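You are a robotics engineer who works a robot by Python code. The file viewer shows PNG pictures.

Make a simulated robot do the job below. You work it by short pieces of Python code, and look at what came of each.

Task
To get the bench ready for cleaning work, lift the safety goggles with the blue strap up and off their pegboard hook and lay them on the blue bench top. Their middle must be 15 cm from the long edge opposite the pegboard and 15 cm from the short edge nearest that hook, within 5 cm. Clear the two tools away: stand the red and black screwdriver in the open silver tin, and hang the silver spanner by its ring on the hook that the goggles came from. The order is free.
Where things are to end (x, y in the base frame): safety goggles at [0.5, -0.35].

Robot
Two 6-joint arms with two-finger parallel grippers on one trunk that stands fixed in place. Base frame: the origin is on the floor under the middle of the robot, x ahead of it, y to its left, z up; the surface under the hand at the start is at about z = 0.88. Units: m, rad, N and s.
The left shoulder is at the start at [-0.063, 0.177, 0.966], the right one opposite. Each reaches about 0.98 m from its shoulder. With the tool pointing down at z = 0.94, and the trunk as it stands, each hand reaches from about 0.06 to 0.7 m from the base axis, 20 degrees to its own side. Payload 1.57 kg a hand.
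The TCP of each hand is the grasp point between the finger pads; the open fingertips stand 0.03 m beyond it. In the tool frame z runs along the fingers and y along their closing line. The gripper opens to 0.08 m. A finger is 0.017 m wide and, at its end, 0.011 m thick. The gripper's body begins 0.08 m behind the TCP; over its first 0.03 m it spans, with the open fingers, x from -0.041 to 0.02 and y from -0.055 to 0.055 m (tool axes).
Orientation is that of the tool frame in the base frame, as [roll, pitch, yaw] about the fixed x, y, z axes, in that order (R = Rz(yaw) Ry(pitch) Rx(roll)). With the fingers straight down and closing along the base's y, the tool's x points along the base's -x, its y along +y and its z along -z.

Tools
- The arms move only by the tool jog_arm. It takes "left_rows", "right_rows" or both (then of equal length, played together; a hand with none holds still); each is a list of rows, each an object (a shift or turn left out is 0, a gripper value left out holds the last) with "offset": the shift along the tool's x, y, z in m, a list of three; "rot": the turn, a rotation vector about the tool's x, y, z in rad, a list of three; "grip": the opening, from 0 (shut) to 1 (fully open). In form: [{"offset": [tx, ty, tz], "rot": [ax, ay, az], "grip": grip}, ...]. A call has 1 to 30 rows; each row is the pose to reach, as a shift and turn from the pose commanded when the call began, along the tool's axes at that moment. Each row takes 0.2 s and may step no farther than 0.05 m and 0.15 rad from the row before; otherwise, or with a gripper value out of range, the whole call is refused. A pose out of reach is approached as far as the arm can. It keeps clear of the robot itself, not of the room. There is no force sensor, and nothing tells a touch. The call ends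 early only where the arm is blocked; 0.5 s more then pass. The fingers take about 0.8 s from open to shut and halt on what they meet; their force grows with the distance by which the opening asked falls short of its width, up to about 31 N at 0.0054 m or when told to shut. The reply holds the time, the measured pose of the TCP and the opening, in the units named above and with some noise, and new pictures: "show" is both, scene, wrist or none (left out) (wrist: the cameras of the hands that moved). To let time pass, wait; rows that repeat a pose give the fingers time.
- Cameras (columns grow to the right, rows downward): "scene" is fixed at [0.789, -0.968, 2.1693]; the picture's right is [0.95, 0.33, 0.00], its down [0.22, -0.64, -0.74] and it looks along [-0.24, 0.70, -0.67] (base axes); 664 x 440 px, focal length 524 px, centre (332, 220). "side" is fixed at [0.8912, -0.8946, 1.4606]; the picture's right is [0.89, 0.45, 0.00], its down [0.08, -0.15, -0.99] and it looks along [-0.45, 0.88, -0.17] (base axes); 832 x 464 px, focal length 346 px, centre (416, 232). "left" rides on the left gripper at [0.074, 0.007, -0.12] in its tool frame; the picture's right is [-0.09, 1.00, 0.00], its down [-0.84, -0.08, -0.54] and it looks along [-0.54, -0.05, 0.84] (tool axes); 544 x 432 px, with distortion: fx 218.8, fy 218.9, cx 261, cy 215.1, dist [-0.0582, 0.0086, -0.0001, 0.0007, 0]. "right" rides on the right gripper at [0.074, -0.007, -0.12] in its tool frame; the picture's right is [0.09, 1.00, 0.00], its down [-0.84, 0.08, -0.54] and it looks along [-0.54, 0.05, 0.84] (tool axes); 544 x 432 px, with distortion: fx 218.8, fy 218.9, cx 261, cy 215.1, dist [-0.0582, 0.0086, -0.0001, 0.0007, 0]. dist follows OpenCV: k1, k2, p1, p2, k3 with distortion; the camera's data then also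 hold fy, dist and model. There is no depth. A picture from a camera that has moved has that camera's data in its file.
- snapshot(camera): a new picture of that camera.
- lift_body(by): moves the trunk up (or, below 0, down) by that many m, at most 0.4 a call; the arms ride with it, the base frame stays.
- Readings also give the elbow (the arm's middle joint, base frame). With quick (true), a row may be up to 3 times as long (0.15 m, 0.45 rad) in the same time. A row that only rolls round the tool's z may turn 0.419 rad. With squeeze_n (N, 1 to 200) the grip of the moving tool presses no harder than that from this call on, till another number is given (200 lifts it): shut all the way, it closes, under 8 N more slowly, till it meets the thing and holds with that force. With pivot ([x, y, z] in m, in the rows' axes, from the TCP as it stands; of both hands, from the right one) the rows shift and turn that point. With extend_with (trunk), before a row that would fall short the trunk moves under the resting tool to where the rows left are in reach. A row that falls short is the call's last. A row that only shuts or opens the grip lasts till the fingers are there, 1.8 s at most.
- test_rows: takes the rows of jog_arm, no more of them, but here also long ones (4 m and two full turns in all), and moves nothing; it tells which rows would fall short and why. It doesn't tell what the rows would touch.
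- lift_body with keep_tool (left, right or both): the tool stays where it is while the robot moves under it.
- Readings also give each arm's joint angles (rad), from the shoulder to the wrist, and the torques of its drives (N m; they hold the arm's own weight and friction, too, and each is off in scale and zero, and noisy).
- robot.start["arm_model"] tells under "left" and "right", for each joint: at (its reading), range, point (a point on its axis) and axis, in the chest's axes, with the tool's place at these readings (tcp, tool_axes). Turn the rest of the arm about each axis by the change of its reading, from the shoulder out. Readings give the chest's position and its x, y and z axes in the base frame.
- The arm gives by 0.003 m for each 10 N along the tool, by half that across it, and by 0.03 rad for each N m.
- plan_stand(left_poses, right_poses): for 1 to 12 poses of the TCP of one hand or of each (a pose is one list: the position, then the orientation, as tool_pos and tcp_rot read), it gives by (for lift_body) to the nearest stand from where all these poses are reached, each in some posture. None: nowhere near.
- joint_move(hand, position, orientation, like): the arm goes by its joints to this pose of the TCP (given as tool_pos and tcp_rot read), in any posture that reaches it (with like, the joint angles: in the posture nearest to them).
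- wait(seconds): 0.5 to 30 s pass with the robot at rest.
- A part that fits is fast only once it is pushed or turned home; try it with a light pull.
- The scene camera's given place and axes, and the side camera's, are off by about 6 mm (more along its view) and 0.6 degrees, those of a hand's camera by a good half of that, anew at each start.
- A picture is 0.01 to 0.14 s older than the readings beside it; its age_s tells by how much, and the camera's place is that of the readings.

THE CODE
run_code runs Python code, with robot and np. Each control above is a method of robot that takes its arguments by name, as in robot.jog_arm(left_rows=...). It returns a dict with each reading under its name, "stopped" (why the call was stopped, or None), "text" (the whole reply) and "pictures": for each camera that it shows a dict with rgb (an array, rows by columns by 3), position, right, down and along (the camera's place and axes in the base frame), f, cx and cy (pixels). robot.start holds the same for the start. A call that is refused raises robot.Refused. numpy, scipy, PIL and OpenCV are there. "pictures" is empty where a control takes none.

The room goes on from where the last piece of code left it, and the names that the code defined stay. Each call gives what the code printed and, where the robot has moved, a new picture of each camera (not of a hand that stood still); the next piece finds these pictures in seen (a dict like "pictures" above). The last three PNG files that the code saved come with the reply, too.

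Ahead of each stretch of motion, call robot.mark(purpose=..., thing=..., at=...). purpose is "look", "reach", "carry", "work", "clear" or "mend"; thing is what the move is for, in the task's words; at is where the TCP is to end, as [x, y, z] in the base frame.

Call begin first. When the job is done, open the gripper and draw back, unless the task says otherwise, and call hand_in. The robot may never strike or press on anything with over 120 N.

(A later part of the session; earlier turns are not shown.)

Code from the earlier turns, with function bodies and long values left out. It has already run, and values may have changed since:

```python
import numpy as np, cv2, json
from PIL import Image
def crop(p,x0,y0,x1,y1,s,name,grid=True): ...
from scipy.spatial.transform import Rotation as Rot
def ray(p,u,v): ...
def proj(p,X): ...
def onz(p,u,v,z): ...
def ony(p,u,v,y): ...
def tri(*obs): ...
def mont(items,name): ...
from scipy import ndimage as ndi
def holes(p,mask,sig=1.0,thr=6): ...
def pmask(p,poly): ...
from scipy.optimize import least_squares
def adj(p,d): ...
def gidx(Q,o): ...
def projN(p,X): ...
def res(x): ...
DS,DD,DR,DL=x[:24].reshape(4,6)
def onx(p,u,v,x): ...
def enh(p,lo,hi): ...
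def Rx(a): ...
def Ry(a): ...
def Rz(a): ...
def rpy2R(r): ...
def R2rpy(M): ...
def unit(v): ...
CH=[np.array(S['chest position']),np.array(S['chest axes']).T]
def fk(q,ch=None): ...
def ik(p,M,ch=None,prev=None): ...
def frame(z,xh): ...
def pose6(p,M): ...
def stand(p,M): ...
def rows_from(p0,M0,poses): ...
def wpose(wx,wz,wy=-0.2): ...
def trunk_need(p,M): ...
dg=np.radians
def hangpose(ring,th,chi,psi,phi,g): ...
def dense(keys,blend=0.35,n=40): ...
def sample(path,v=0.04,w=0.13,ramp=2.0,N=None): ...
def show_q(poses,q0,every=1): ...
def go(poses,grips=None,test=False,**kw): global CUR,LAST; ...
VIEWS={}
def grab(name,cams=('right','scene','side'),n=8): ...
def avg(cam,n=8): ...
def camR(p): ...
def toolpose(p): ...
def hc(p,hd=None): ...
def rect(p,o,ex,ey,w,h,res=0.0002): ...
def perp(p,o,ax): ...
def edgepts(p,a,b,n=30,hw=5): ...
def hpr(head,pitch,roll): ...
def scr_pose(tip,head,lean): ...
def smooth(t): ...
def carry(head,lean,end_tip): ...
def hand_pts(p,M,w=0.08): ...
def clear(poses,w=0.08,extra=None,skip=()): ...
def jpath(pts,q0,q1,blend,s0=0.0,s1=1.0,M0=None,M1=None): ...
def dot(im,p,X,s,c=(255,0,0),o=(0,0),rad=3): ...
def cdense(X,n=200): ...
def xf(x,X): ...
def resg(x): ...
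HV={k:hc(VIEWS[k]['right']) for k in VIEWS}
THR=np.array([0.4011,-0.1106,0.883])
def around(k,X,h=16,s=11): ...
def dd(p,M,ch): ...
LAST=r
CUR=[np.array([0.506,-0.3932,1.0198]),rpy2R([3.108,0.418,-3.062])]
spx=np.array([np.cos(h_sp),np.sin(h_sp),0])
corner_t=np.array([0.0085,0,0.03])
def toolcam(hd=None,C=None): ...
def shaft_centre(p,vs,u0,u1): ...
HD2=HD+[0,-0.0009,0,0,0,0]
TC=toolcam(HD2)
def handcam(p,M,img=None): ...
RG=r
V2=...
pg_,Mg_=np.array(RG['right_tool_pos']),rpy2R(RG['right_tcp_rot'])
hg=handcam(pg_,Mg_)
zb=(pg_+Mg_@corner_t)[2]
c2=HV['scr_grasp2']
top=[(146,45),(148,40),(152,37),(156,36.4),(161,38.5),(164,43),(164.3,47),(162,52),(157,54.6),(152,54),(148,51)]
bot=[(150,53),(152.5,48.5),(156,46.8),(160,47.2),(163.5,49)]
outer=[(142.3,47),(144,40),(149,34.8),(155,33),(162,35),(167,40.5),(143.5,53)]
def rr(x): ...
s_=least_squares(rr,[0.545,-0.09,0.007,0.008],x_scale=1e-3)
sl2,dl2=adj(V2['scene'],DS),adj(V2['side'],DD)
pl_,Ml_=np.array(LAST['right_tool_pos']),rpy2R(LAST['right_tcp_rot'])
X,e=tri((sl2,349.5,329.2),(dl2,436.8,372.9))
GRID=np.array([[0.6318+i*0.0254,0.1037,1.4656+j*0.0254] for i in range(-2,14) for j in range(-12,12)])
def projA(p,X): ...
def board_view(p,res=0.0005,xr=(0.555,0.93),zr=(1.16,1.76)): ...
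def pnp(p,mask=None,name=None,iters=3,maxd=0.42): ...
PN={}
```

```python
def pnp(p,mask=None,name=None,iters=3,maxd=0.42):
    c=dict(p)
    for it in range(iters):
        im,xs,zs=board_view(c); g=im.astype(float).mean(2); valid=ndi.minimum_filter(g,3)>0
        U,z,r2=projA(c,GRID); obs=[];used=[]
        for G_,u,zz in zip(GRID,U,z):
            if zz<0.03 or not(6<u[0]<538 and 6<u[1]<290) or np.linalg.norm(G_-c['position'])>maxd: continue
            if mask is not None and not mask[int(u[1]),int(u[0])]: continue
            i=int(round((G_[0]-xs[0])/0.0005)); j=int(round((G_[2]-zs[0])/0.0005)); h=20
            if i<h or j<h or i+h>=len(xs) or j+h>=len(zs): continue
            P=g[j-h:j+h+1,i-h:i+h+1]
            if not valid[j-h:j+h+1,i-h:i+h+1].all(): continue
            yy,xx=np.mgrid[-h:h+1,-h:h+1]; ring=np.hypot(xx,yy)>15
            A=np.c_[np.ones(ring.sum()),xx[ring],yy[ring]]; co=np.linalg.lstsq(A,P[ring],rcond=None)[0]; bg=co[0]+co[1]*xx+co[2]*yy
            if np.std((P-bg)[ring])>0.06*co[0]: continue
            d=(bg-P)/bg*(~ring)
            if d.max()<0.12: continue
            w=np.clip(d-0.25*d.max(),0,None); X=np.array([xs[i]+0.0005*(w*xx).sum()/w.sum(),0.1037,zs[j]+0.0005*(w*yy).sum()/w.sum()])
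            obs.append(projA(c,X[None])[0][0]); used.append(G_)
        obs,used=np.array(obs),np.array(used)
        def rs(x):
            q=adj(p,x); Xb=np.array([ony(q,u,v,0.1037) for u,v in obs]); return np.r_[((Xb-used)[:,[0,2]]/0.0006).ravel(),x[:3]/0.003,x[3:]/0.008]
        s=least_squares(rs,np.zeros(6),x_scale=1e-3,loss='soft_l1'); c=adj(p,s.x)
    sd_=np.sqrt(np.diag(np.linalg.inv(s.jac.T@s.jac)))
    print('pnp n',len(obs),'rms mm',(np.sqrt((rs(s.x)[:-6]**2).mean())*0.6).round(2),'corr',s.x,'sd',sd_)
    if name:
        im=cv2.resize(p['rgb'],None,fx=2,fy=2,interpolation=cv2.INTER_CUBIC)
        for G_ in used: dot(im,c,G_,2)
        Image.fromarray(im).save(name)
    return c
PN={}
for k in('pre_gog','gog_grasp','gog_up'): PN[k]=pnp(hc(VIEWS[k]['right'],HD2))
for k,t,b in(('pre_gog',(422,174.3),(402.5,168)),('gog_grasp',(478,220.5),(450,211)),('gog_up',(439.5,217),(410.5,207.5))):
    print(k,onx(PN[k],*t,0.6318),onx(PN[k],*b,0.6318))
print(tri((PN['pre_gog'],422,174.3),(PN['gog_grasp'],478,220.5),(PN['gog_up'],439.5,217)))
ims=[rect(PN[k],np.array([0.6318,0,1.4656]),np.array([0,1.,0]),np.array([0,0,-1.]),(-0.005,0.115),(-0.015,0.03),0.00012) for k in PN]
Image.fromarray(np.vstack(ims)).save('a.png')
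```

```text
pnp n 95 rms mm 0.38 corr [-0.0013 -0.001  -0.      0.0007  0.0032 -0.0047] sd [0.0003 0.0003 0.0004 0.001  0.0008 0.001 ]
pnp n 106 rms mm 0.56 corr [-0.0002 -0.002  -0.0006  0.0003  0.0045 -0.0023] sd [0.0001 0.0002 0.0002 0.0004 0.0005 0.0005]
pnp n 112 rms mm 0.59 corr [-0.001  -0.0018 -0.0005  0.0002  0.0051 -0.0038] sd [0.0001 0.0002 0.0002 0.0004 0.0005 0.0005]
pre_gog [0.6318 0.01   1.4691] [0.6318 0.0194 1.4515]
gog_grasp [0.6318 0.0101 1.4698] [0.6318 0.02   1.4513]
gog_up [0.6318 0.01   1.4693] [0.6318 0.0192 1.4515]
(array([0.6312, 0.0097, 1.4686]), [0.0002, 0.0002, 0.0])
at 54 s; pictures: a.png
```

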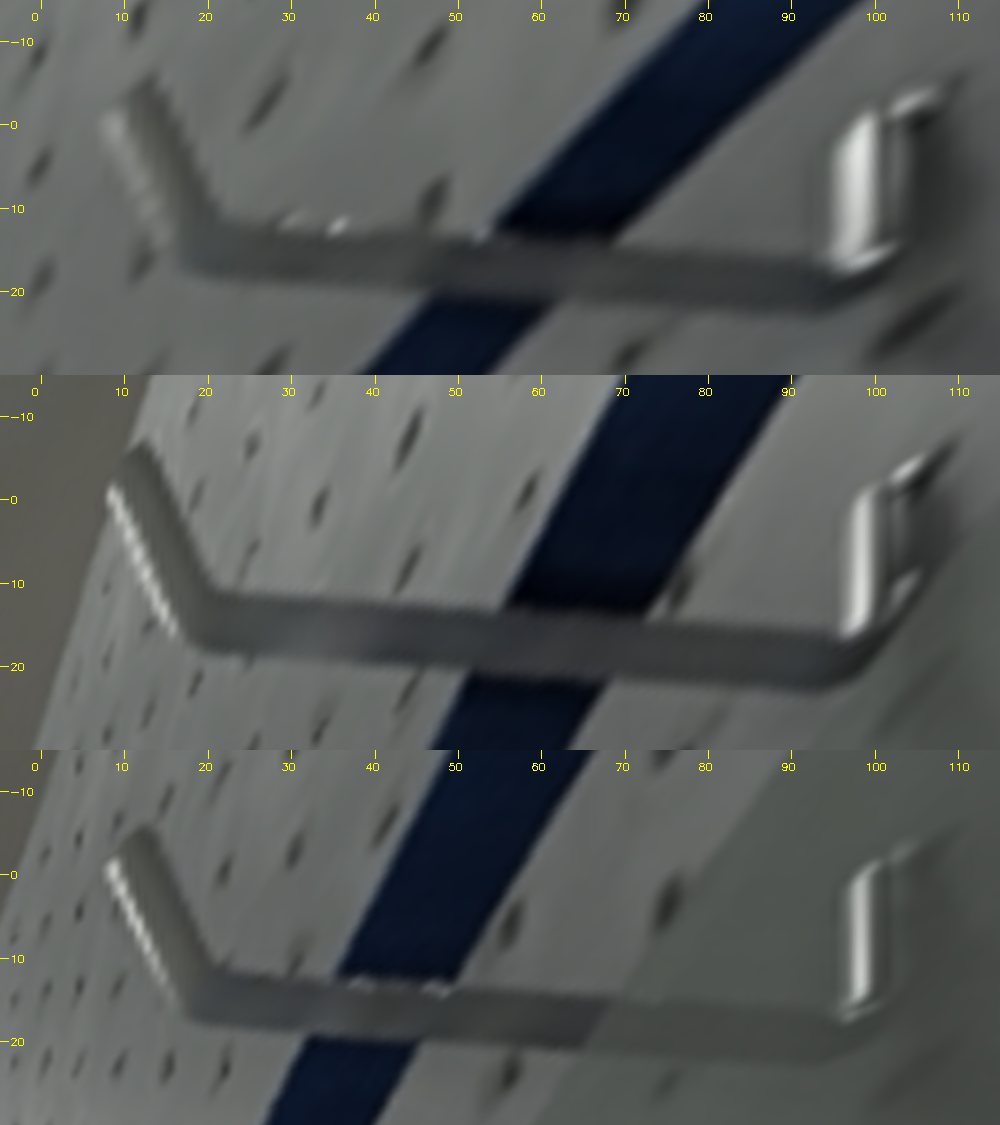

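```python
TIP=np.array([0.6316,0.0099,1.4690]); BEND=np.array([0.6316,0.0193,1.4512]); ROOT=np.array([0.6316,0.097,1.4464]); tdir=unit(BEND-TIP); adir=unit(ROOT-BEND)
WIRE=np.r_[np.linspace(TIP,BEND,50),np.linspace(BEND,ROOT,160)]
n_t=Mg_.T@np.array([0,0,-1.]); s_t=Mg_.T@unit([np.cos(dg(7.3)),np.sin(dg(7.3)),0]); F_t=np.c_[s_t,np.cross(n_t,s_t),n_t]
ring_t=Mg_.T@(onz(hg,256.7,238.6,0.8862)-pg_)+0.004*n_t; print(ring_t,n_t,s_t)
def ori(th,chi,psi):
    th,chi,psi=dg(th),dg(chi),dg(psi)
    n=np.array([np.sin(chi)*np.cos(th),np.cos(chi)*np.cos(th),-np.sin(th)]); s0=np.array([np.sin(chi)*np.sin(th),np.cos(chi)*np.sin(th),np.cos(th)])
    s=np.cos(psi)*s0+np.sin(psi)*np.cross(n,s0); return np.c_[s,np.cross(n,s),n]@F_t.T
def rpose(ring,o): M=ori(*o); return np.array(ring)-M@ring_t,M
def rclear(c,n,Ri=0.0067,Ro=0.0107,h=0.0085):
    d=WIRE-c; a=d@n; rho=np.linalg.norm(d-np.outer(a,n),axis=1)
    da=np.abs(a)-h/2; dr=np.maximum(Ri-rho,rho-Ro)
    dist=np.where((da<0)&(dr<0),np.maximum(da,dr),np.hypot(np.maximum(da,0),np.maximum(dr,0)))
    return dist.min()-0.0025
res_=[]
for th in range(36,62,2):
    for chi in range(0,35,5):
        for psi in range(15,50,5):
            p,M=rpose(TIP-0.016*tdir,(th,chi,psi)); d=dd(p,M,CH)
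            if d<0.644: res_.append((round(np.degrees(np.arccos(M@n_t@tdir)),1),th,chi,psi,round(d,3)))
res_.sort(); print(res_[:12])
from scipy.optimize import minimize
def best_centre(c0,o,along):
    n=ori(*o)@n_t; e1=np.array([1.,0,0]); e2=np.cross(along,e1)
    g=[(rclear(c0+e2*t,n),t) for t in np.arange(-0.004,0.0041,0.0001)]; c,t=max(g); return c0+e2*t,c
bis=unit(tdir+adir)
for nm,c0,al,os_ in(('tip',TIP+0.006*tdir,tdir,[(48,15,40)]),('b-6',BEND-0.006*tdir,tdir,[(48,15,40),(46,10,40),(44,8,35)]),('b-3',BEND-0.003*tdir,tdir,[(46,10,35),(42,8,35)]),('b',BEND,bis,[(38,6,35),(33,6,35),(28,6,30)]),
   ('b+3',BEND+0.003*adir,adir,[(28,5,30),(22,5,30),(16,5,30)]),('b+6',BEND+0.006*adir,adir,[(20,5,25),(12,5,25)]),('b+12',BEND+0.012*adir,adir,[(12,5,20),(6,5,20)])):
    for o in os_:
        c,cl=best_centre(c0,o,al); print(nm,o,(c-BEND).round(4),round(cl*1000,2),dd(*rpose(c,o),CH).round(3))
```

```text
[-0.0686  0.0006  0.0621] [0.4068 0.0005 0.9135] [-0.9135  0.0051  0.4068]
[(np.float64(16.8), 52, 25, 35, np.float64(0.644)), (np.float64(17.6), 54, 30, 30, np.float64(0.644)), (np.float64(17.6), 54, 30, 35, np.float64(0.644)), (np.float64(18.1), 48, 20, 25, np.float64(0.643)), (np.float64(18.1), 48, 20, 30, np.float64(0.64)), (np.float64(18.1), 48, 20, 35, np.float64(0.638)), (np.float64(18.1), 48, 20, 40, np.float64(0.638)), (np.float64(18.1), 48, 20, 45, np.float64(0.639)), (np.float64(18.3), 46, 15, 35, np.float64(0.642)), (np.float64(18.3), 46, 15, 40, np.float64(0.641)), (np.float64(18.3), 46, 15, 45, np.float64(0.641)), (np.float64(18.3), 50, 25, 20, np.float64(0.643))]
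tip (48, 15, 40) [ 0.     -0.0066  0.0125] 2.72 0.632
b-6 (48, 15, 40) [ 0.     -0.0028  0.0053] 2.72 0.627
b-6 (46, 10, 40) [ 0.     -0.0028  0.0053] 2.65 0.632
b-6 (44, 8, 35) [ 0.     -0.0028  0.0053] 2.48 0.633
b-3 (46, 10, 35) [ 0.     -0.0006  0.0031] 2.4 0.633
b-3 (42, 8, 35) [ 0.     -0.001   0.0029] 2.68 0.624
b (38, 6, 35) [0.     0.0011 0.0017] 2.21 0.616
b (33, 6, 35) [0.     0.0009 0.0013] 2.54 0.599
b (28, 6, 30) [0.     0.001  0.0016] 2.25 0.587
b+3 (28, 5, 30) [0.     0.003  0.0004] 2.37 0.59
b+3 (22, 5, 30) [0.     0.003  0.0004] 2.66 0.572
b+3 (16, 5, 30) [0.     0.0031 0.0011] 2.26 0.555
b+6 (20, 5, 25) [ 0.      0.006  -0.0004] 2.65 0.572
b+6 (12, 5, 25) [ 0.      0.006  -0.0004] 3.38 0.551
b+12 (12, 5, 20) [ 0.      0.012  -0.0007] 3.38 0.559
b+12 (6, 5, 20) [ 0.      0.012  -0.0007] 3.76 0.545
at 54 s; pictures: none, as the robot has not moved
```

```python
O1=(47,17,35); OFF=np.array([0.001,0.0015,0.0003])
P1,M1=rpose(TIP-0.016*tdir+OFF,O1); print(P1,ik(P1,M1),np.degrees(np.arccos(M1@n_t@tdir)))
q0=ik(*CUR,prev=np.array(LAST['right_joint angles']))[0]; q1=ik(P1,M1,prev=np.array([0,0.3,0,0.8,1,1,-0.9]))[0]
def opath(pts,M0,M1,blend,s0,s1):
    base=dense([(np.array(p,float),np.eye(3)) for p in pts],blend)
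    P=np.array([b[0] for b in base]); s=np.r_[0,np.cumsum(np.linalg.norm(np.diff(P,axis=0),axis=1))]; s/=s[-1]
    u=np.clip((s-s0)/(s1-s0),0,1); u=0.5*u+0.5*smooth(u); rv=Rot.from_matrix(M0.T@M1).as_rotvec()
    return [(p,M0@Rot.from_rotvec(rv*k).as_matrix()) for p,k in zip(P,u)]
p9=sample(opath([CUR[0],CUR[0]+[0.005,0,0.10],P1+[-0.035,-0.04,-0.004],P1],CUR[1],M1,[0.9,0.7],0.03,0.92),v=0.028,w=0.1,ramp=4)
print(len(p9)); show_q(p9,q0,3)
SP_t=np.array([ring_t-s*s_t+e*F_t[:,1] for s in(-0.011,0,0.05,0.1,0.165) for e in(-0.012,0.012)])
clear(p9,0.013,extra=SP_t)
for p,M in p9[-8:]: print((p+M@ring_t).round(4),round(rclear(p+M@ring_t,M@n_t),4))
go(p9,test=True)
```

```text
[ 0.5634 -0.0506  1.4553] (array([ 0.0936,  0.3371,  0.    ,  0.8079,  1.1045,  1.1184, -0.9701]), np.float64(0.6418269250697194)) 17.959508419151547
24
0 [ 0.459 -0.103  0.942] [-0.16  0.15  0.    2.3  -0.03  1.08  0.04] 0.316
3 [ 0.462 -0.103  0.995] [-0.14  0.04  0.    2.12  0.02  1.05 -0.01] 0.335
6 [ 0.471 -0.102  1.078] [-0.08 -0.09  0.    1.86  0.2   1.   -0.2 ] 0.373
9 [ 0.483 -0.1    1.161] [ 0.01 -0.13  0.    1.64  0.45  0.98 -0.44] 0.419
12 [ 0.496 -0.097  1.244] [ 0.09 -0.1   0.    1.45  0.72  1.03 -0.69] 0.471
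15 [ 0.509 -0.094  1.327] [ 0.15 -0.03  0.    1.26  0.93  1.11 -0.88] 0.527
18 [ 0.522 -0.092  1.41 ] [ 0.19  0.1   0.    1.04  1.08  1.19 -0.99] 0.588
21 [ 0.554 -0.061  1.454] [ 0.12  0.3   0.    0.83  1.11  1.14 -0.98] 0.636
23 [ 0.563 -0.051  1.455] [ 0.09  0.34  0.    0.81  1.1   1.12 -0.97] 0.642
max joint step [0.03 0.08 0.   0.09 0.09 0.03 0.09]
{'beam': (0.103, 0), 'board': (0.088, 23), 'post': (0.139, 23), 'shelf': (0.147, 13), 'tin': (0.112, 5), 'bench': (0.032, 0), 'goggles': (0.17, 0), 'hook': (0.014, 23), 'driver': (0.065, 7), 'left': (0.168, 2), 'strap': (0.119, 0)}
[ 0.5877 -0.0422  1.374 ] 0.0943
[ 0.5903 -0.0401  1.4048] 0.0724
[ 0.593  -0.0383  1.4353] 0.056
[ 0.5989 -0.0331  1.4639] 0.0406
[ 0.612  -0.0194  1.4792] 0.0255
[ 0.6234 -0.0066  1.4824] 0.0155
[0.6303 0.0013 1.4832] 0.0099
[0.6326 0.0039 1.4834] 0.0075
TEST: every row is in reach
at 54 s; pictures: scene, side
```

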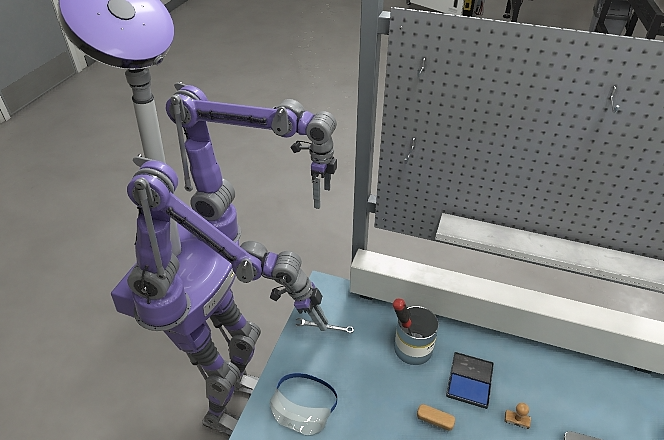

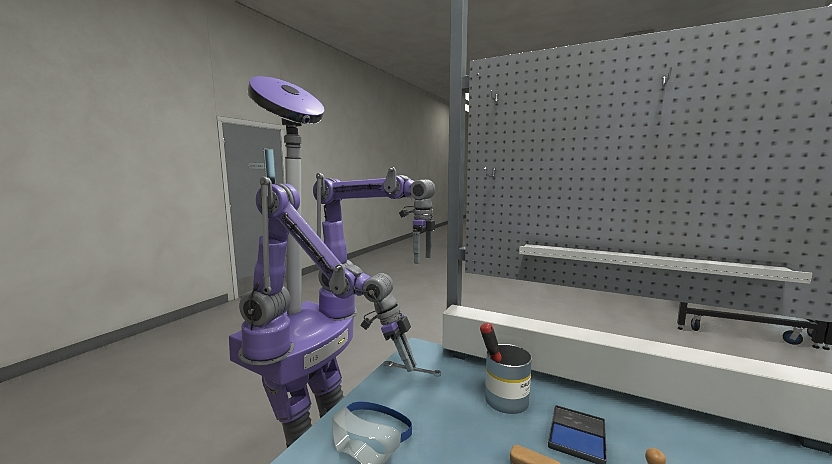

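```python
P0_=P1+[-0.018,-0.021,-0.002]
p9=sample(opath([CUR[0],CUR[0]+[0.005,0,0.10],P0_+[-0.018,-0.02,-0.02],P0_],CUR[1],M1,[0.9,0.9],0.03,0.96),v=0.028,w=0.1,ramp=4)
print(len(p9),min(rclear(p+M@ring_t,M@n_t) for p,M in p9))
robot.mark(purpose='carry',thing='silver spanner',at=[float(v) for v in rpose(BEND+0.028*adir,(4,4,4))[0]])
r=go(p9,grips=[0]*30)
def look(name):
    V=grab(name); pm,Mm=np.array(LAST['right_tool_pos']),rpy2R(LAST['right_tcp_rot'])
    mask=np.ones((432,544),bool); mask[50:,225:315]=False; mask[170:,190:340]=False
    c=pnp(handcam(pm,Mm,V['right']['rgb']),mask=mask)
    Mt=camR(c)@camR(TC).T; pt=c['position']-Mt@TC['position']; V['pnp']=c; V['true']=(pt,Mt)
    rg=pt+Mt@ring_t; print('ring (board frame)',rg,'cmd',CUR[0]+CUR[1]@ring_t,'diff',rg-CUR[0]-CUR[1]@ring_t,'clear',rclear(rg,Mt@n_t).round(4))
    return V,c,rg,Mt
def ringpts(rg,Mt,R_=0.0105,hs=(-0.004,0.004),n=16):
    F=Mt@F_t; return [rg+R_*(np.cos(t)*F[:,0]+np.sin(t)*F[:,1])+h*F[:,2] for t in np.linspace(0,2*np.pi,n,endpoint=False) for h in hs]
def views(V,c,rg,Mt,ov=True):
    o=np.array([170,50]); im=cv2.resize(V['right']['rgb'][50:300,170:380],None,fx=4,fy=4,interpolation=cv2.INTER_CUBIC)
    for X in(TIP,BEND,ROOT): dot(im,c,X,4,(0,255,0),o)
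    dot(im,c,rg-0.004*Mt@n_t,4,(255,0,0),o); Image.fromarray(im).save('a.png')
    ims=[]
    for cam,d,ctr in(('scene',DS,(402,157)),('side',DD,(481,170))):
        o=np.array(ctr)-[22,22]; p=adj(V[cam],d); row=[]
        for k in(0,1):
            im=cv2.resize(p['rgb'][o[1]:o[1]+40,o[0]:o[0]+44],None,fx=14,fy=14,interpolation=cv2.INTER_CUBIC)
            if k:
                for X in ringpts(rg,Mt): dot(im,p,X,14,(255,0,0),o,2)
                for X in(TIP,BEND): dot(im,p,X,14,(0,255,0),o)
            row.append(im)
        ims.append(np.vstack(row))
    Image.fromarray(np.hstack(ims)).save('b.png')
V,c,rg,Mt=look('sp_near'); views(V,c,rg,Mt)
```

```text
23 0.023938893398542566
t 58.4 stopped None pos [0.5471, -0.0709, 1.452] err [ 0.0017  0.0007 -0.0013] [-0.0004 -0.0015 -0.0006] width 0.0126 
 q [0.145, 0.262, 0.0, 0.855, 1.115, 1.164, -0.997] tau [0.05, -14.4, -1.67, -7.33, 1.05, -0.14, -0.13] chest [-0.0521, 0.0005, 1.0469]
pnp n 11 rms mm 0.25 corr [-0.0012 -0.0004  0.0013 -0.0021  0.0038 -0.0017] sd [0.0011 0.0008 0.0016 0.0037 0.0021 0.0036]
ring (board frame) [ 0.6155 -0.017   1.4806] cmd [ 0.6146 -0.0171  1.4814] diff [ 0.0009  0.     -0.0009] clear 0.0231
at 58 s; pictures: scene, right, side, a.png, b.png
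```

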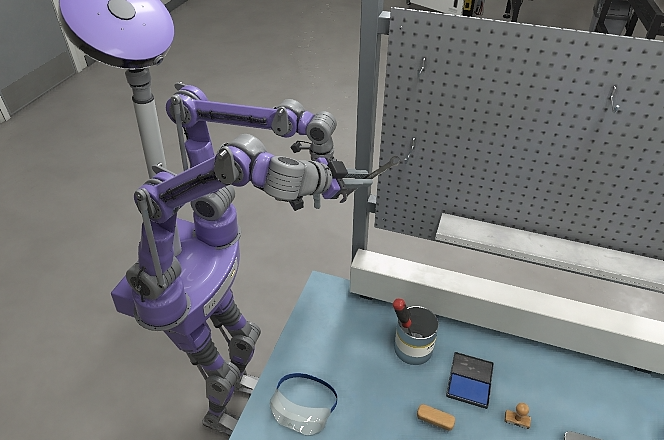

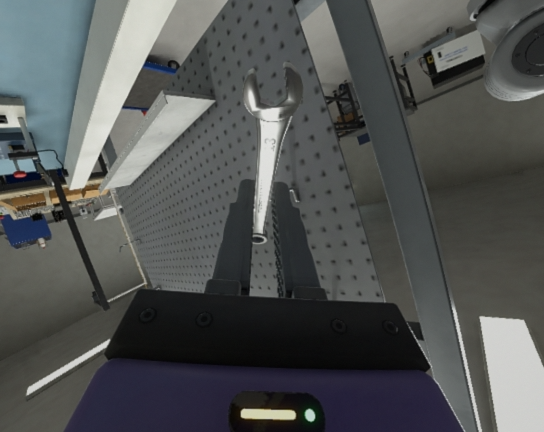

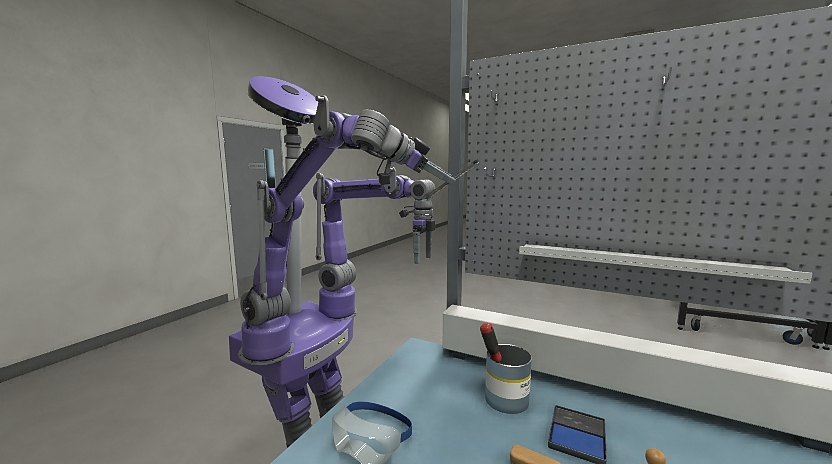

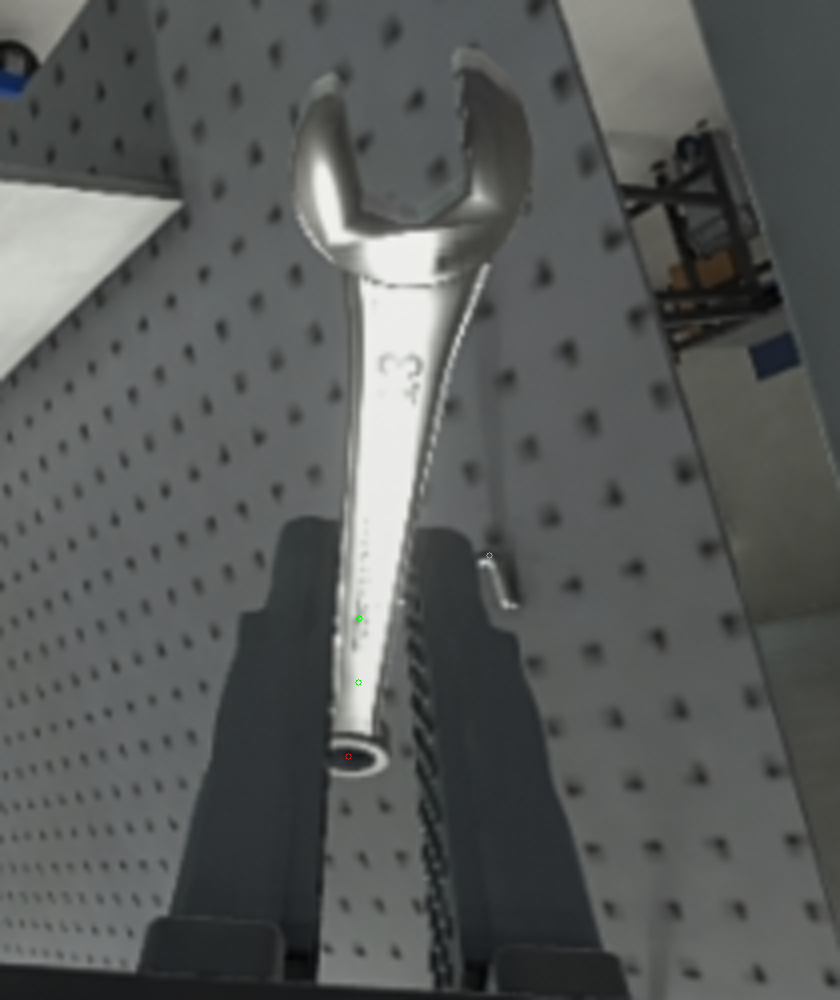

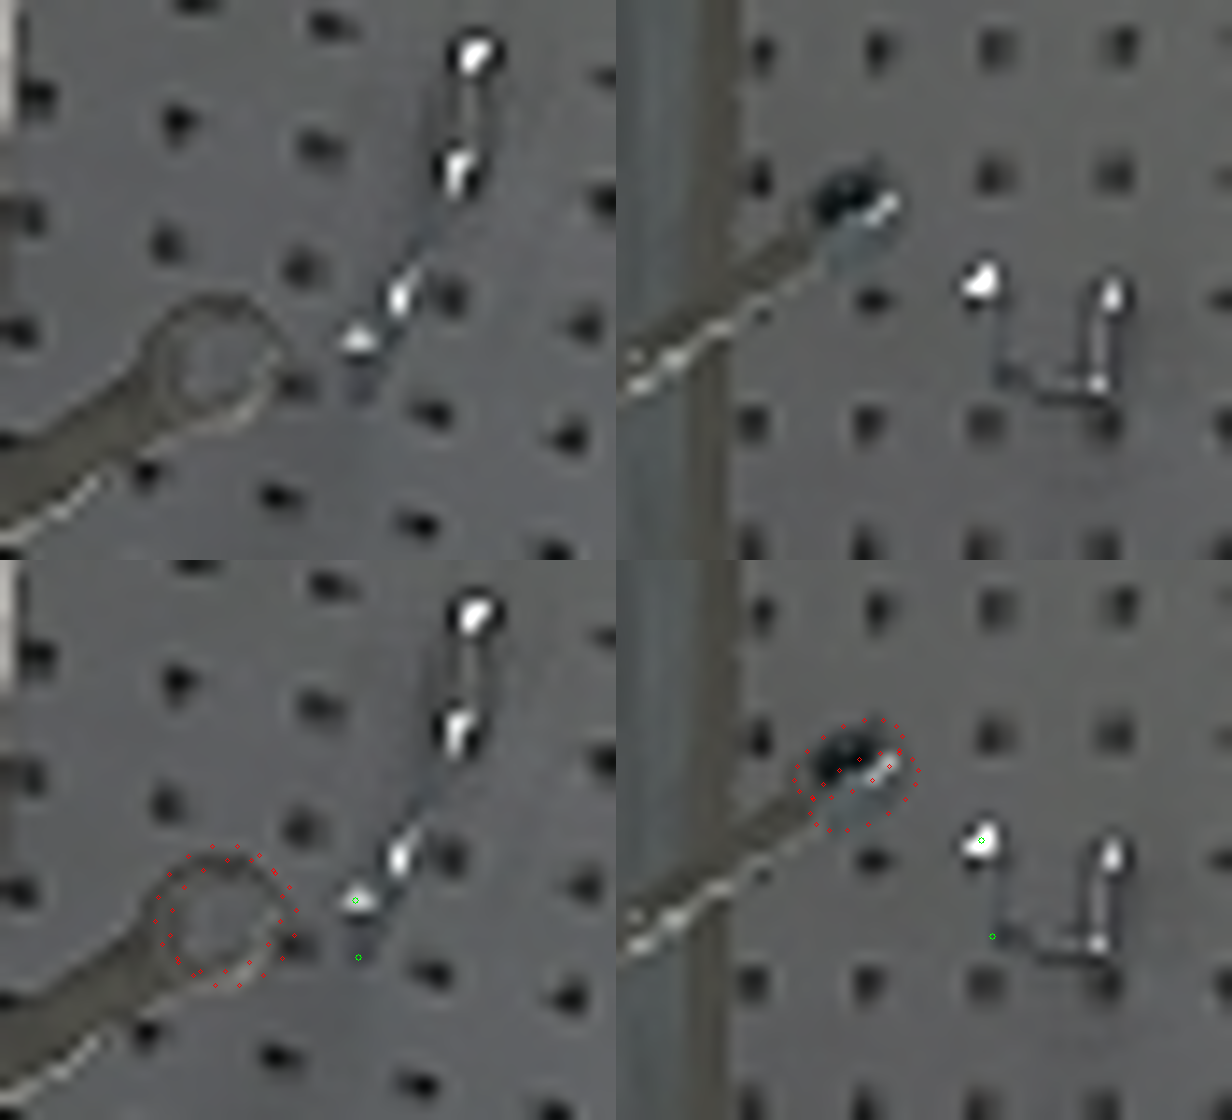

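```python
def pnp(p,mask=None,name=None,iters=3,maxd=0.5):
    c=dict(p); g=p['rgb'].astype(float).mean(2)
    bgm=ndi.median_filter(g,11); D=ndi.gaussian_filter((bgm-g)/bgm,0.7); flat=ndi.generic_gradient_magnitude(ndi.gaussian_filter(bgm,1),ndi.sobel)/bgm
    for it in range(iters):
        U,z,r2=projA(c,GRID); obs=[];used=[]
        for G_,u,zz,rr_ in zip(GRID,U,z,r2):
            if zz<0.03 or rr_>3 or not(6<u[0]<538 and 6<u[1]<288) or np.linalg.norm(G_-c['position'])>maxd: continue
            if G_[0]>0.71 and 1.2<G_[2]<1.3: continue
            i,j=int(round(u[0])),int(round(u[1]))
            if mask is not None and not mask[j-4:j+5,i-4:i+5].all(): continue
            if flat[j-4:j+5,i-4:i+5].max()>0.35: continue
            yy,xx=np.mgrid[j-4:j+5,i-4:i+5]; d=D[j-4:j+5,i-4:i+5]*(np.hypot(xx-u[0],yy-u[1])<4.2)
            if d.max()<0.07: continue
            w=np.clip(d-0.3*d.max(),0,None); obs.append([(w*xx).sum()/w.sum(),(w*yy).sum()/w.sum()]); used.append(G_)
        obs,used=np.array(obs),np.array(used)
        def rs(x): return np.r_[((projA(adj(p,x),used)[0]-obs)/0.4).ravel(),x[:3]/0.003,x[3:]/0.008]
        s=least_squares(rs,np.zeros(6),x_scale=1e-3,loss='soft_l1'); c=adj(p,s.x)
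    print('pnp n',len(obs),'med px',np.median(np.abs(rs(s.x)[:-6])*0.4).round(2),'corr',s.x,'sd',np.sqrt(np.diag(np.linalg.inv(s.jac.T@s.jac))))
    if name:
        im=cv2.resize(p['rgb'],None,fx=2,fy=2,interpolation=cv2.INTER_CUBIC)
        for G_ in used: dot(im,c,G_,2)
        Image.fromarray(im[:620]).save(name)
    return c
HM=np.ones((432,544),np.uint8)
cv2.fillPoly(HM,[np.array([(240,60),(306,58),(306,110),(282,175),(292,185),(302,205),(328,295),(278,295),(270,246),(252,246),(252,295),(203,295),(228,200),(238,177),(254,175),(254,120),(240,105)],np.int32)],0); HM=HM>0
def look(name,new=True):
    V=grab(name) if new else VIEWS[name]; pm,Mm=np.array(LAST['right_tool_pos']),rpy2R(LAST['right_tcp_rot'])
    c=pnp(handcam(pm,Mm,V['right']['rgb']),mask=HM,name='c.png')
    Mt=camR(c)@camR(TC).T; pt=c['position']-Mt@TC['position']; V['pnp']=c; V['true']=(pt,Mt)
    rg=pt+Mt@ring_t; print('ring (board frame)',rg,'cmd',CUR[0]+CUR[1]@ring_t,'diff',rg-CUR[0]-CUR[1]@ring_t,'clear',rclear(rg,Mt@n_t).round(4))
    return V,c,rg,Mt
V,c,rg,Mt=look('sp_near',False)
BG={k:VIEWS['sp_lift'][k]['rgb'].astype(float) for k in('scene','side')}
def diffviews(V,rg,Mt,name='b.png'):
    ims=[]
    for cam,d in(('scene',DS),('side',DD)):
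        p=adj(V[cam],d); o=proj(p,rg).round().astype(int)-[14,12]; row=[]
        df=V[cam]['rgb'].astype(float); bgk=BG[cam]; sl=(slice(o[1],o[1]+24),slice(o[0],o[0]+28))
        gain=np.median(df[sl]/bgk[sl],axis=(0,1))
        for k in(0,1):
            src=np.clip((df[sl]-60)*3,0,255) if k==0 else np.clip(128+5*(df[sl]-bgk[sl]*gain),0,255)
            im=cv2.resize(src.astype(np.uint8),None,fx=22,fy=22,interpolation=cv2.INTER_CUBIC)
            if k:
                for X in ringpts(rg,Mt): dot(im,p,X,22,(255,0,0),o,3)
            dot(im,p,rg,22,(255,255,0),o,3)
            for X in(TIP,BEND): dot(im,p,X,22,(0,255,0),o)
            row.append(im)
        ims.append(np.vstack(row))
    Image.fromarray(np.hstack(ims)).save(name)
diffviews(V,rg,Mt)
mont([(enh(VIEWS['sp_lift']['right'],20,200),242,224,274,250,16),(V['right'],242,224,274,250,16)],'a.png')
```

```text
pnp n 70 med px 0.1 corr [-0.0013 -0.0007  0.0003  0.0003  0.0028 -0.0021] sd [0.0004 0.0005 0.0006 0.0015 0.0009 0.0014]
ring (board frame) [ 0.6154 -0.0174  1.4801] cmd [ 0.6146 -0.0171  1.4814] diff [ 0.0008 -0.0003 -0.0014] clear 0.0231
at 58 s; pictures: c.png, b.png, a.png
```

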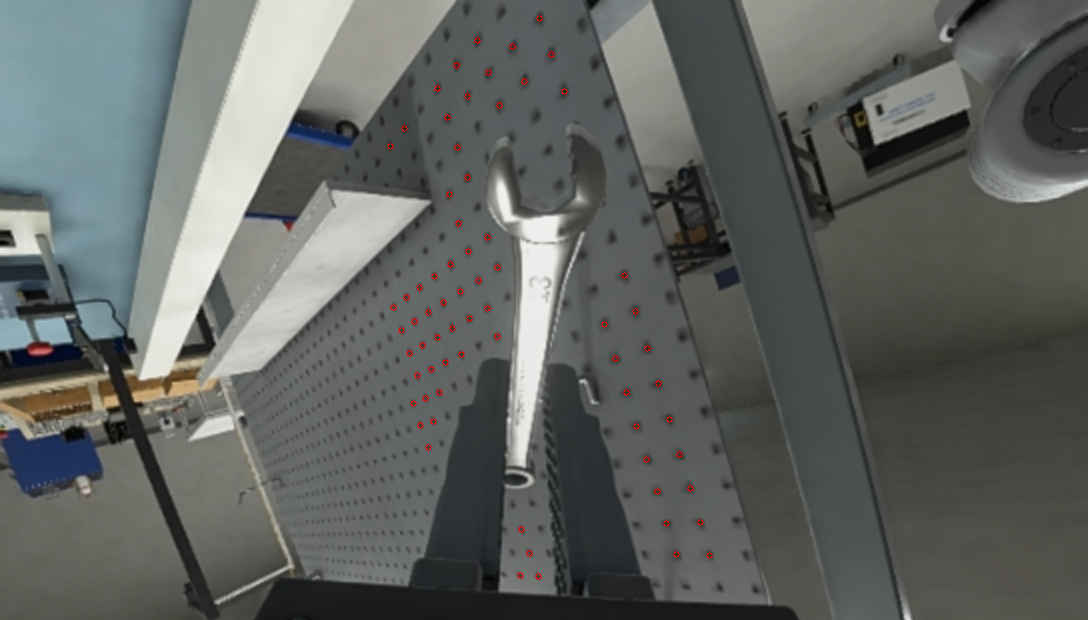

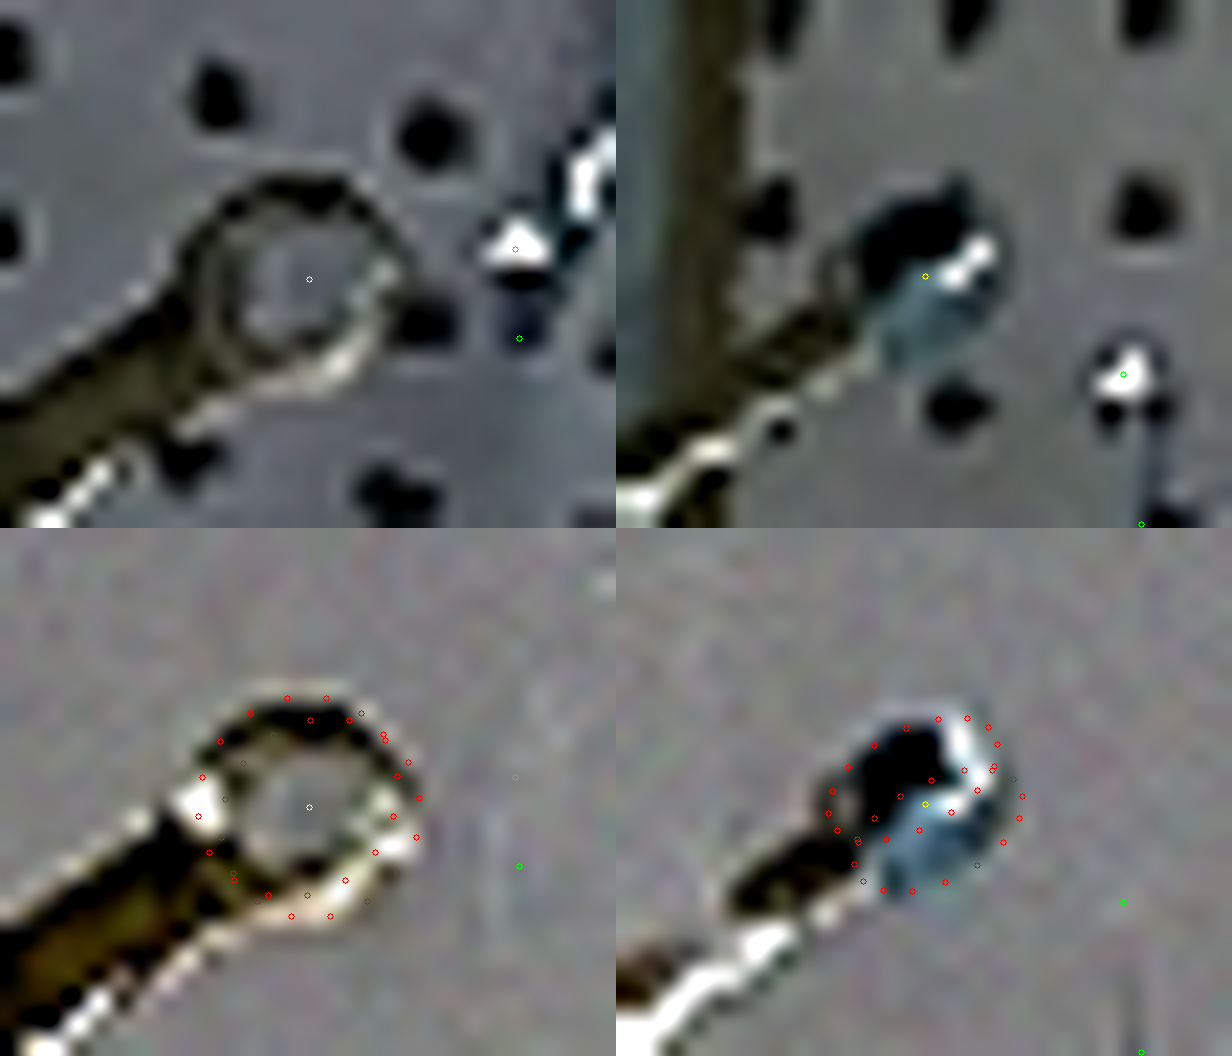

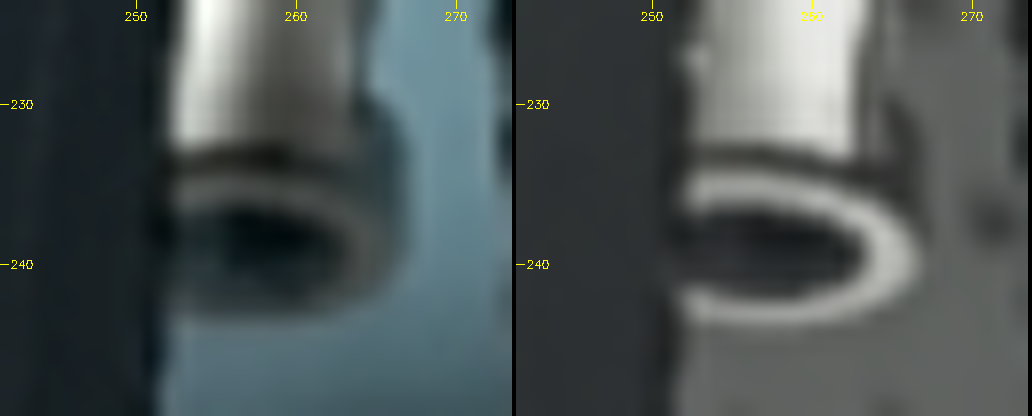

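```python
ring_t=ring_t-0.0011*unit(ring_t-TC['position'])
rg=V['true'][0]+V['true'][1]@ring_t; E=rg-(CUR[0]+CUR[1]@ring_t); print(E)
OFF=np.array([0.0,0.0008,0.0003])
def rpath(keys,blend=0.5,**kw):
    """keys: (ring position, tool rotation); rows keep the ring on the path"""
    s=sample(dense(keys,blend),**kw); return [(c-M@ring_t,M) for c,M in s]
now=lambda:(CUR[0]+CUR[1]@ring_t,CUR[1])
pa=rpath([now(),(TIP-0.019*tdir+OFF,M1),(TIP-0.0095*tdir+OFF,M1)],0.6,v=0.007)
print(len(pa),[round(rclear(p+M@ring_t,M@n_t),4) for p,M in pa],max(dd(p,M,CH) for p,M in pa))
r=go(pa,grips=[0]*30)
V,c,rg,Mt=look('sp_pre'); diffviews(V,rg,Mt)
def offline(rg):
    d=rg-TIP; print('along tip',(d@tdir).round(4),'x',d[0].round(4),'across (up/in +)',(d@np.cross([1,0,0],tdir)).round(4))
offline(rg)
```

```text
[ 0.0008 -0.0003 -0.0014]
7 [np.float64(0.0235), np.float64(0.0205), np.float64(0.0173), np.float64(0.0148), np.float64(0.0088), np.float64(0.0042), np.float64(0.003)] 0.6417184808586958
t 60.3 stopped None pos [0.5652, -0.0469, 1.4489] err [ 0.0021  0.0006 -0.0009] [-0.0004 -0.0015 -0.0006] width 0.0126 
 q [0.084, 0.314, 0.0, 0.853, 1.101, 1.11, -0.965] tau [-0.12, -14.76, -1.57, -8.25, 0.82, -0.02, -0.03] chest [-0.0517, 0.0006, 1.0475]
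pnp n 80 med px 0.11 corr [-0.0004  0.     -0.0008  0.0006  0.0024 -0.0026] sd [0.0003 0.0004 0.0006 0.0014 0.0008 0.0011]
ring (board frame) [0.6338 0.0064 1.4758] cmd [0.6316 0.0063 1.4777] diff [ 0.0022  0.0002 -0.0019] clear 0.0011
along tip -0.0076 x 0.0022 across (up/in +) 0.0001
at 60 s; pictures: scene, right, side, c.png, b.png
```

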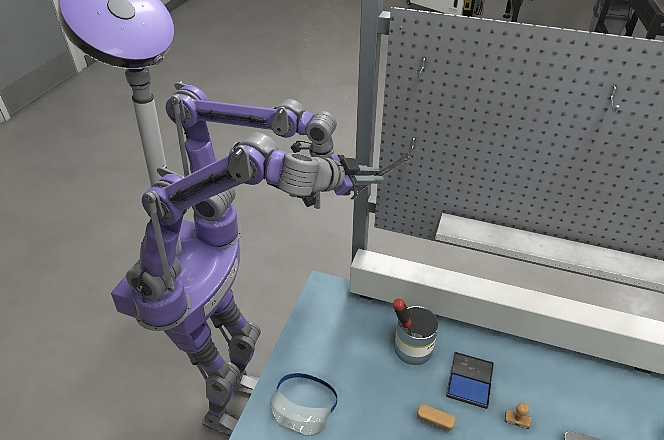

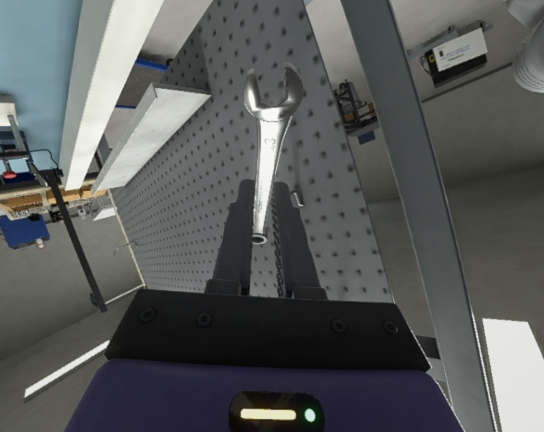

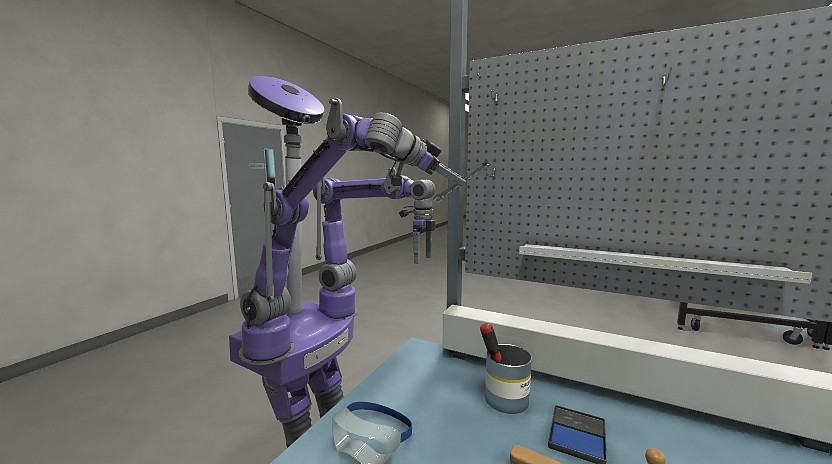

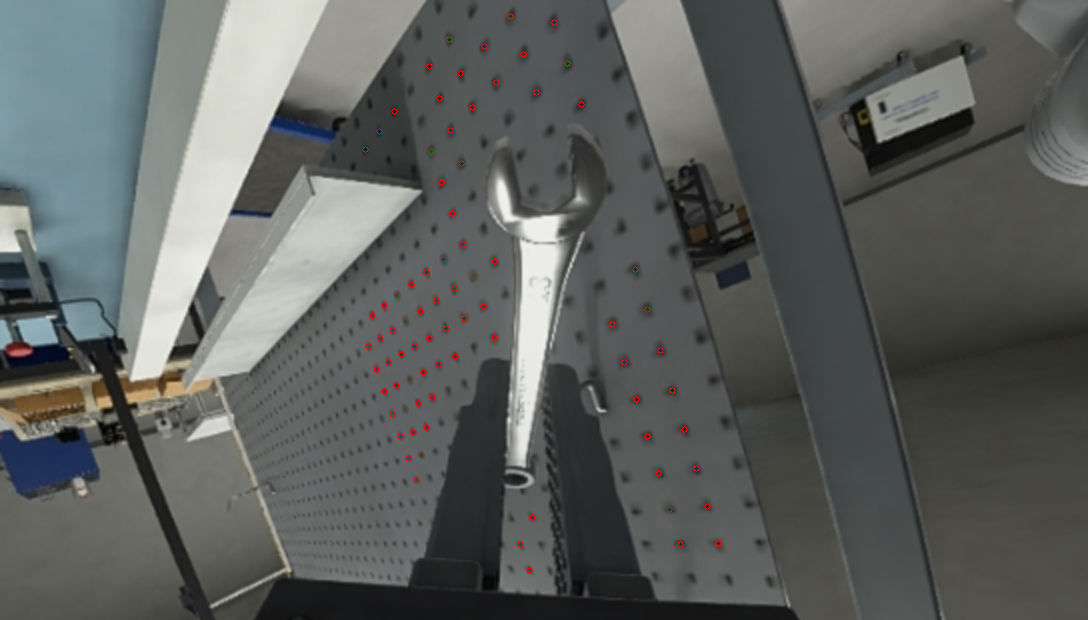

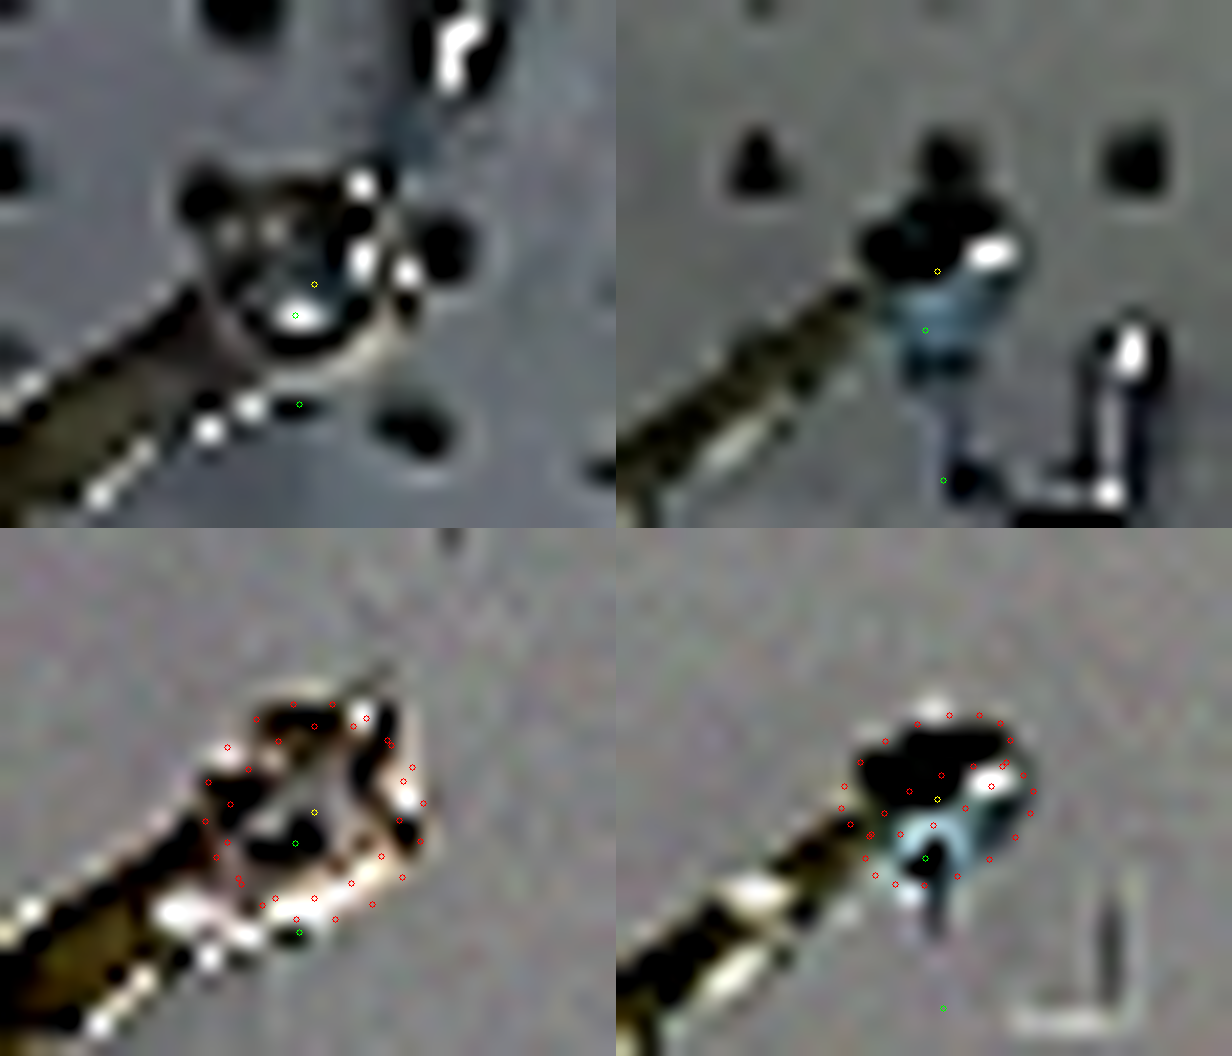

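```python
E=rg-now()[0]
M2=ori(46,12,36)
pb=rpath([now(),(TIP-0.0055*tdir-E,M1),(TIP+0.008*tdir-E,M2)],0.4,v=0.003,w=0.025)
print(len(pb),[round(float(rclear(p+M@ring_t+E,M@n_t)),4) for p,M in pb],max(dd(p,M,CH) for p,M in pb))
r=go(pb,grips=[0]*30)
V,c,rg,Mt=look('sp_on'); diffviews(V,rg,Mt); offline(rg)
mont([(VIEWS['sp_pre']['right'],235,205,285,255,12),(V['right'],235,205,285,255,12)],'a.png')
```

```text
8 [0.0014, 0.0024, 0.0026, 0.0026, 0.0026, 0.0026, 0.0026, 0.0026] 0.6354502291955862
t 62.1 stopped None pos [0.5674, -0.0451, 1.4349] err [ 0.0025 -0.0004 -0.0004] [-0.003  -0.0013 -0.0012] width 0.0126 
 q [0.096, 0.332, 0.0, 0.908, 1.129, 1.194, -1.0] tau [-0.03, -15.17, -1.37, -7.82, 0.97, 0.03, -0.04] chest [-0.0515, 0.0005, 1.0475]
pnp n 88 med px 0.11 corr [-0.0007 -0.0003 -0.0009  0.0015  0.0019 -0.0019] sd [0.0003 0.0004 0.0006 0.0014 0.0008 0.0011]
ring (board frame) [0.6317 0.0125 1.4624] cmd [0.6294 0.0135 1.4639] diff [ 0.0022 -0.001  -0.0014] clear 0.0019
along tip 0.007 x 0.0001 across (up/in +) -0.0008
at 62 s; pictures: scene, right, side, c.png, b.png, a.png
```

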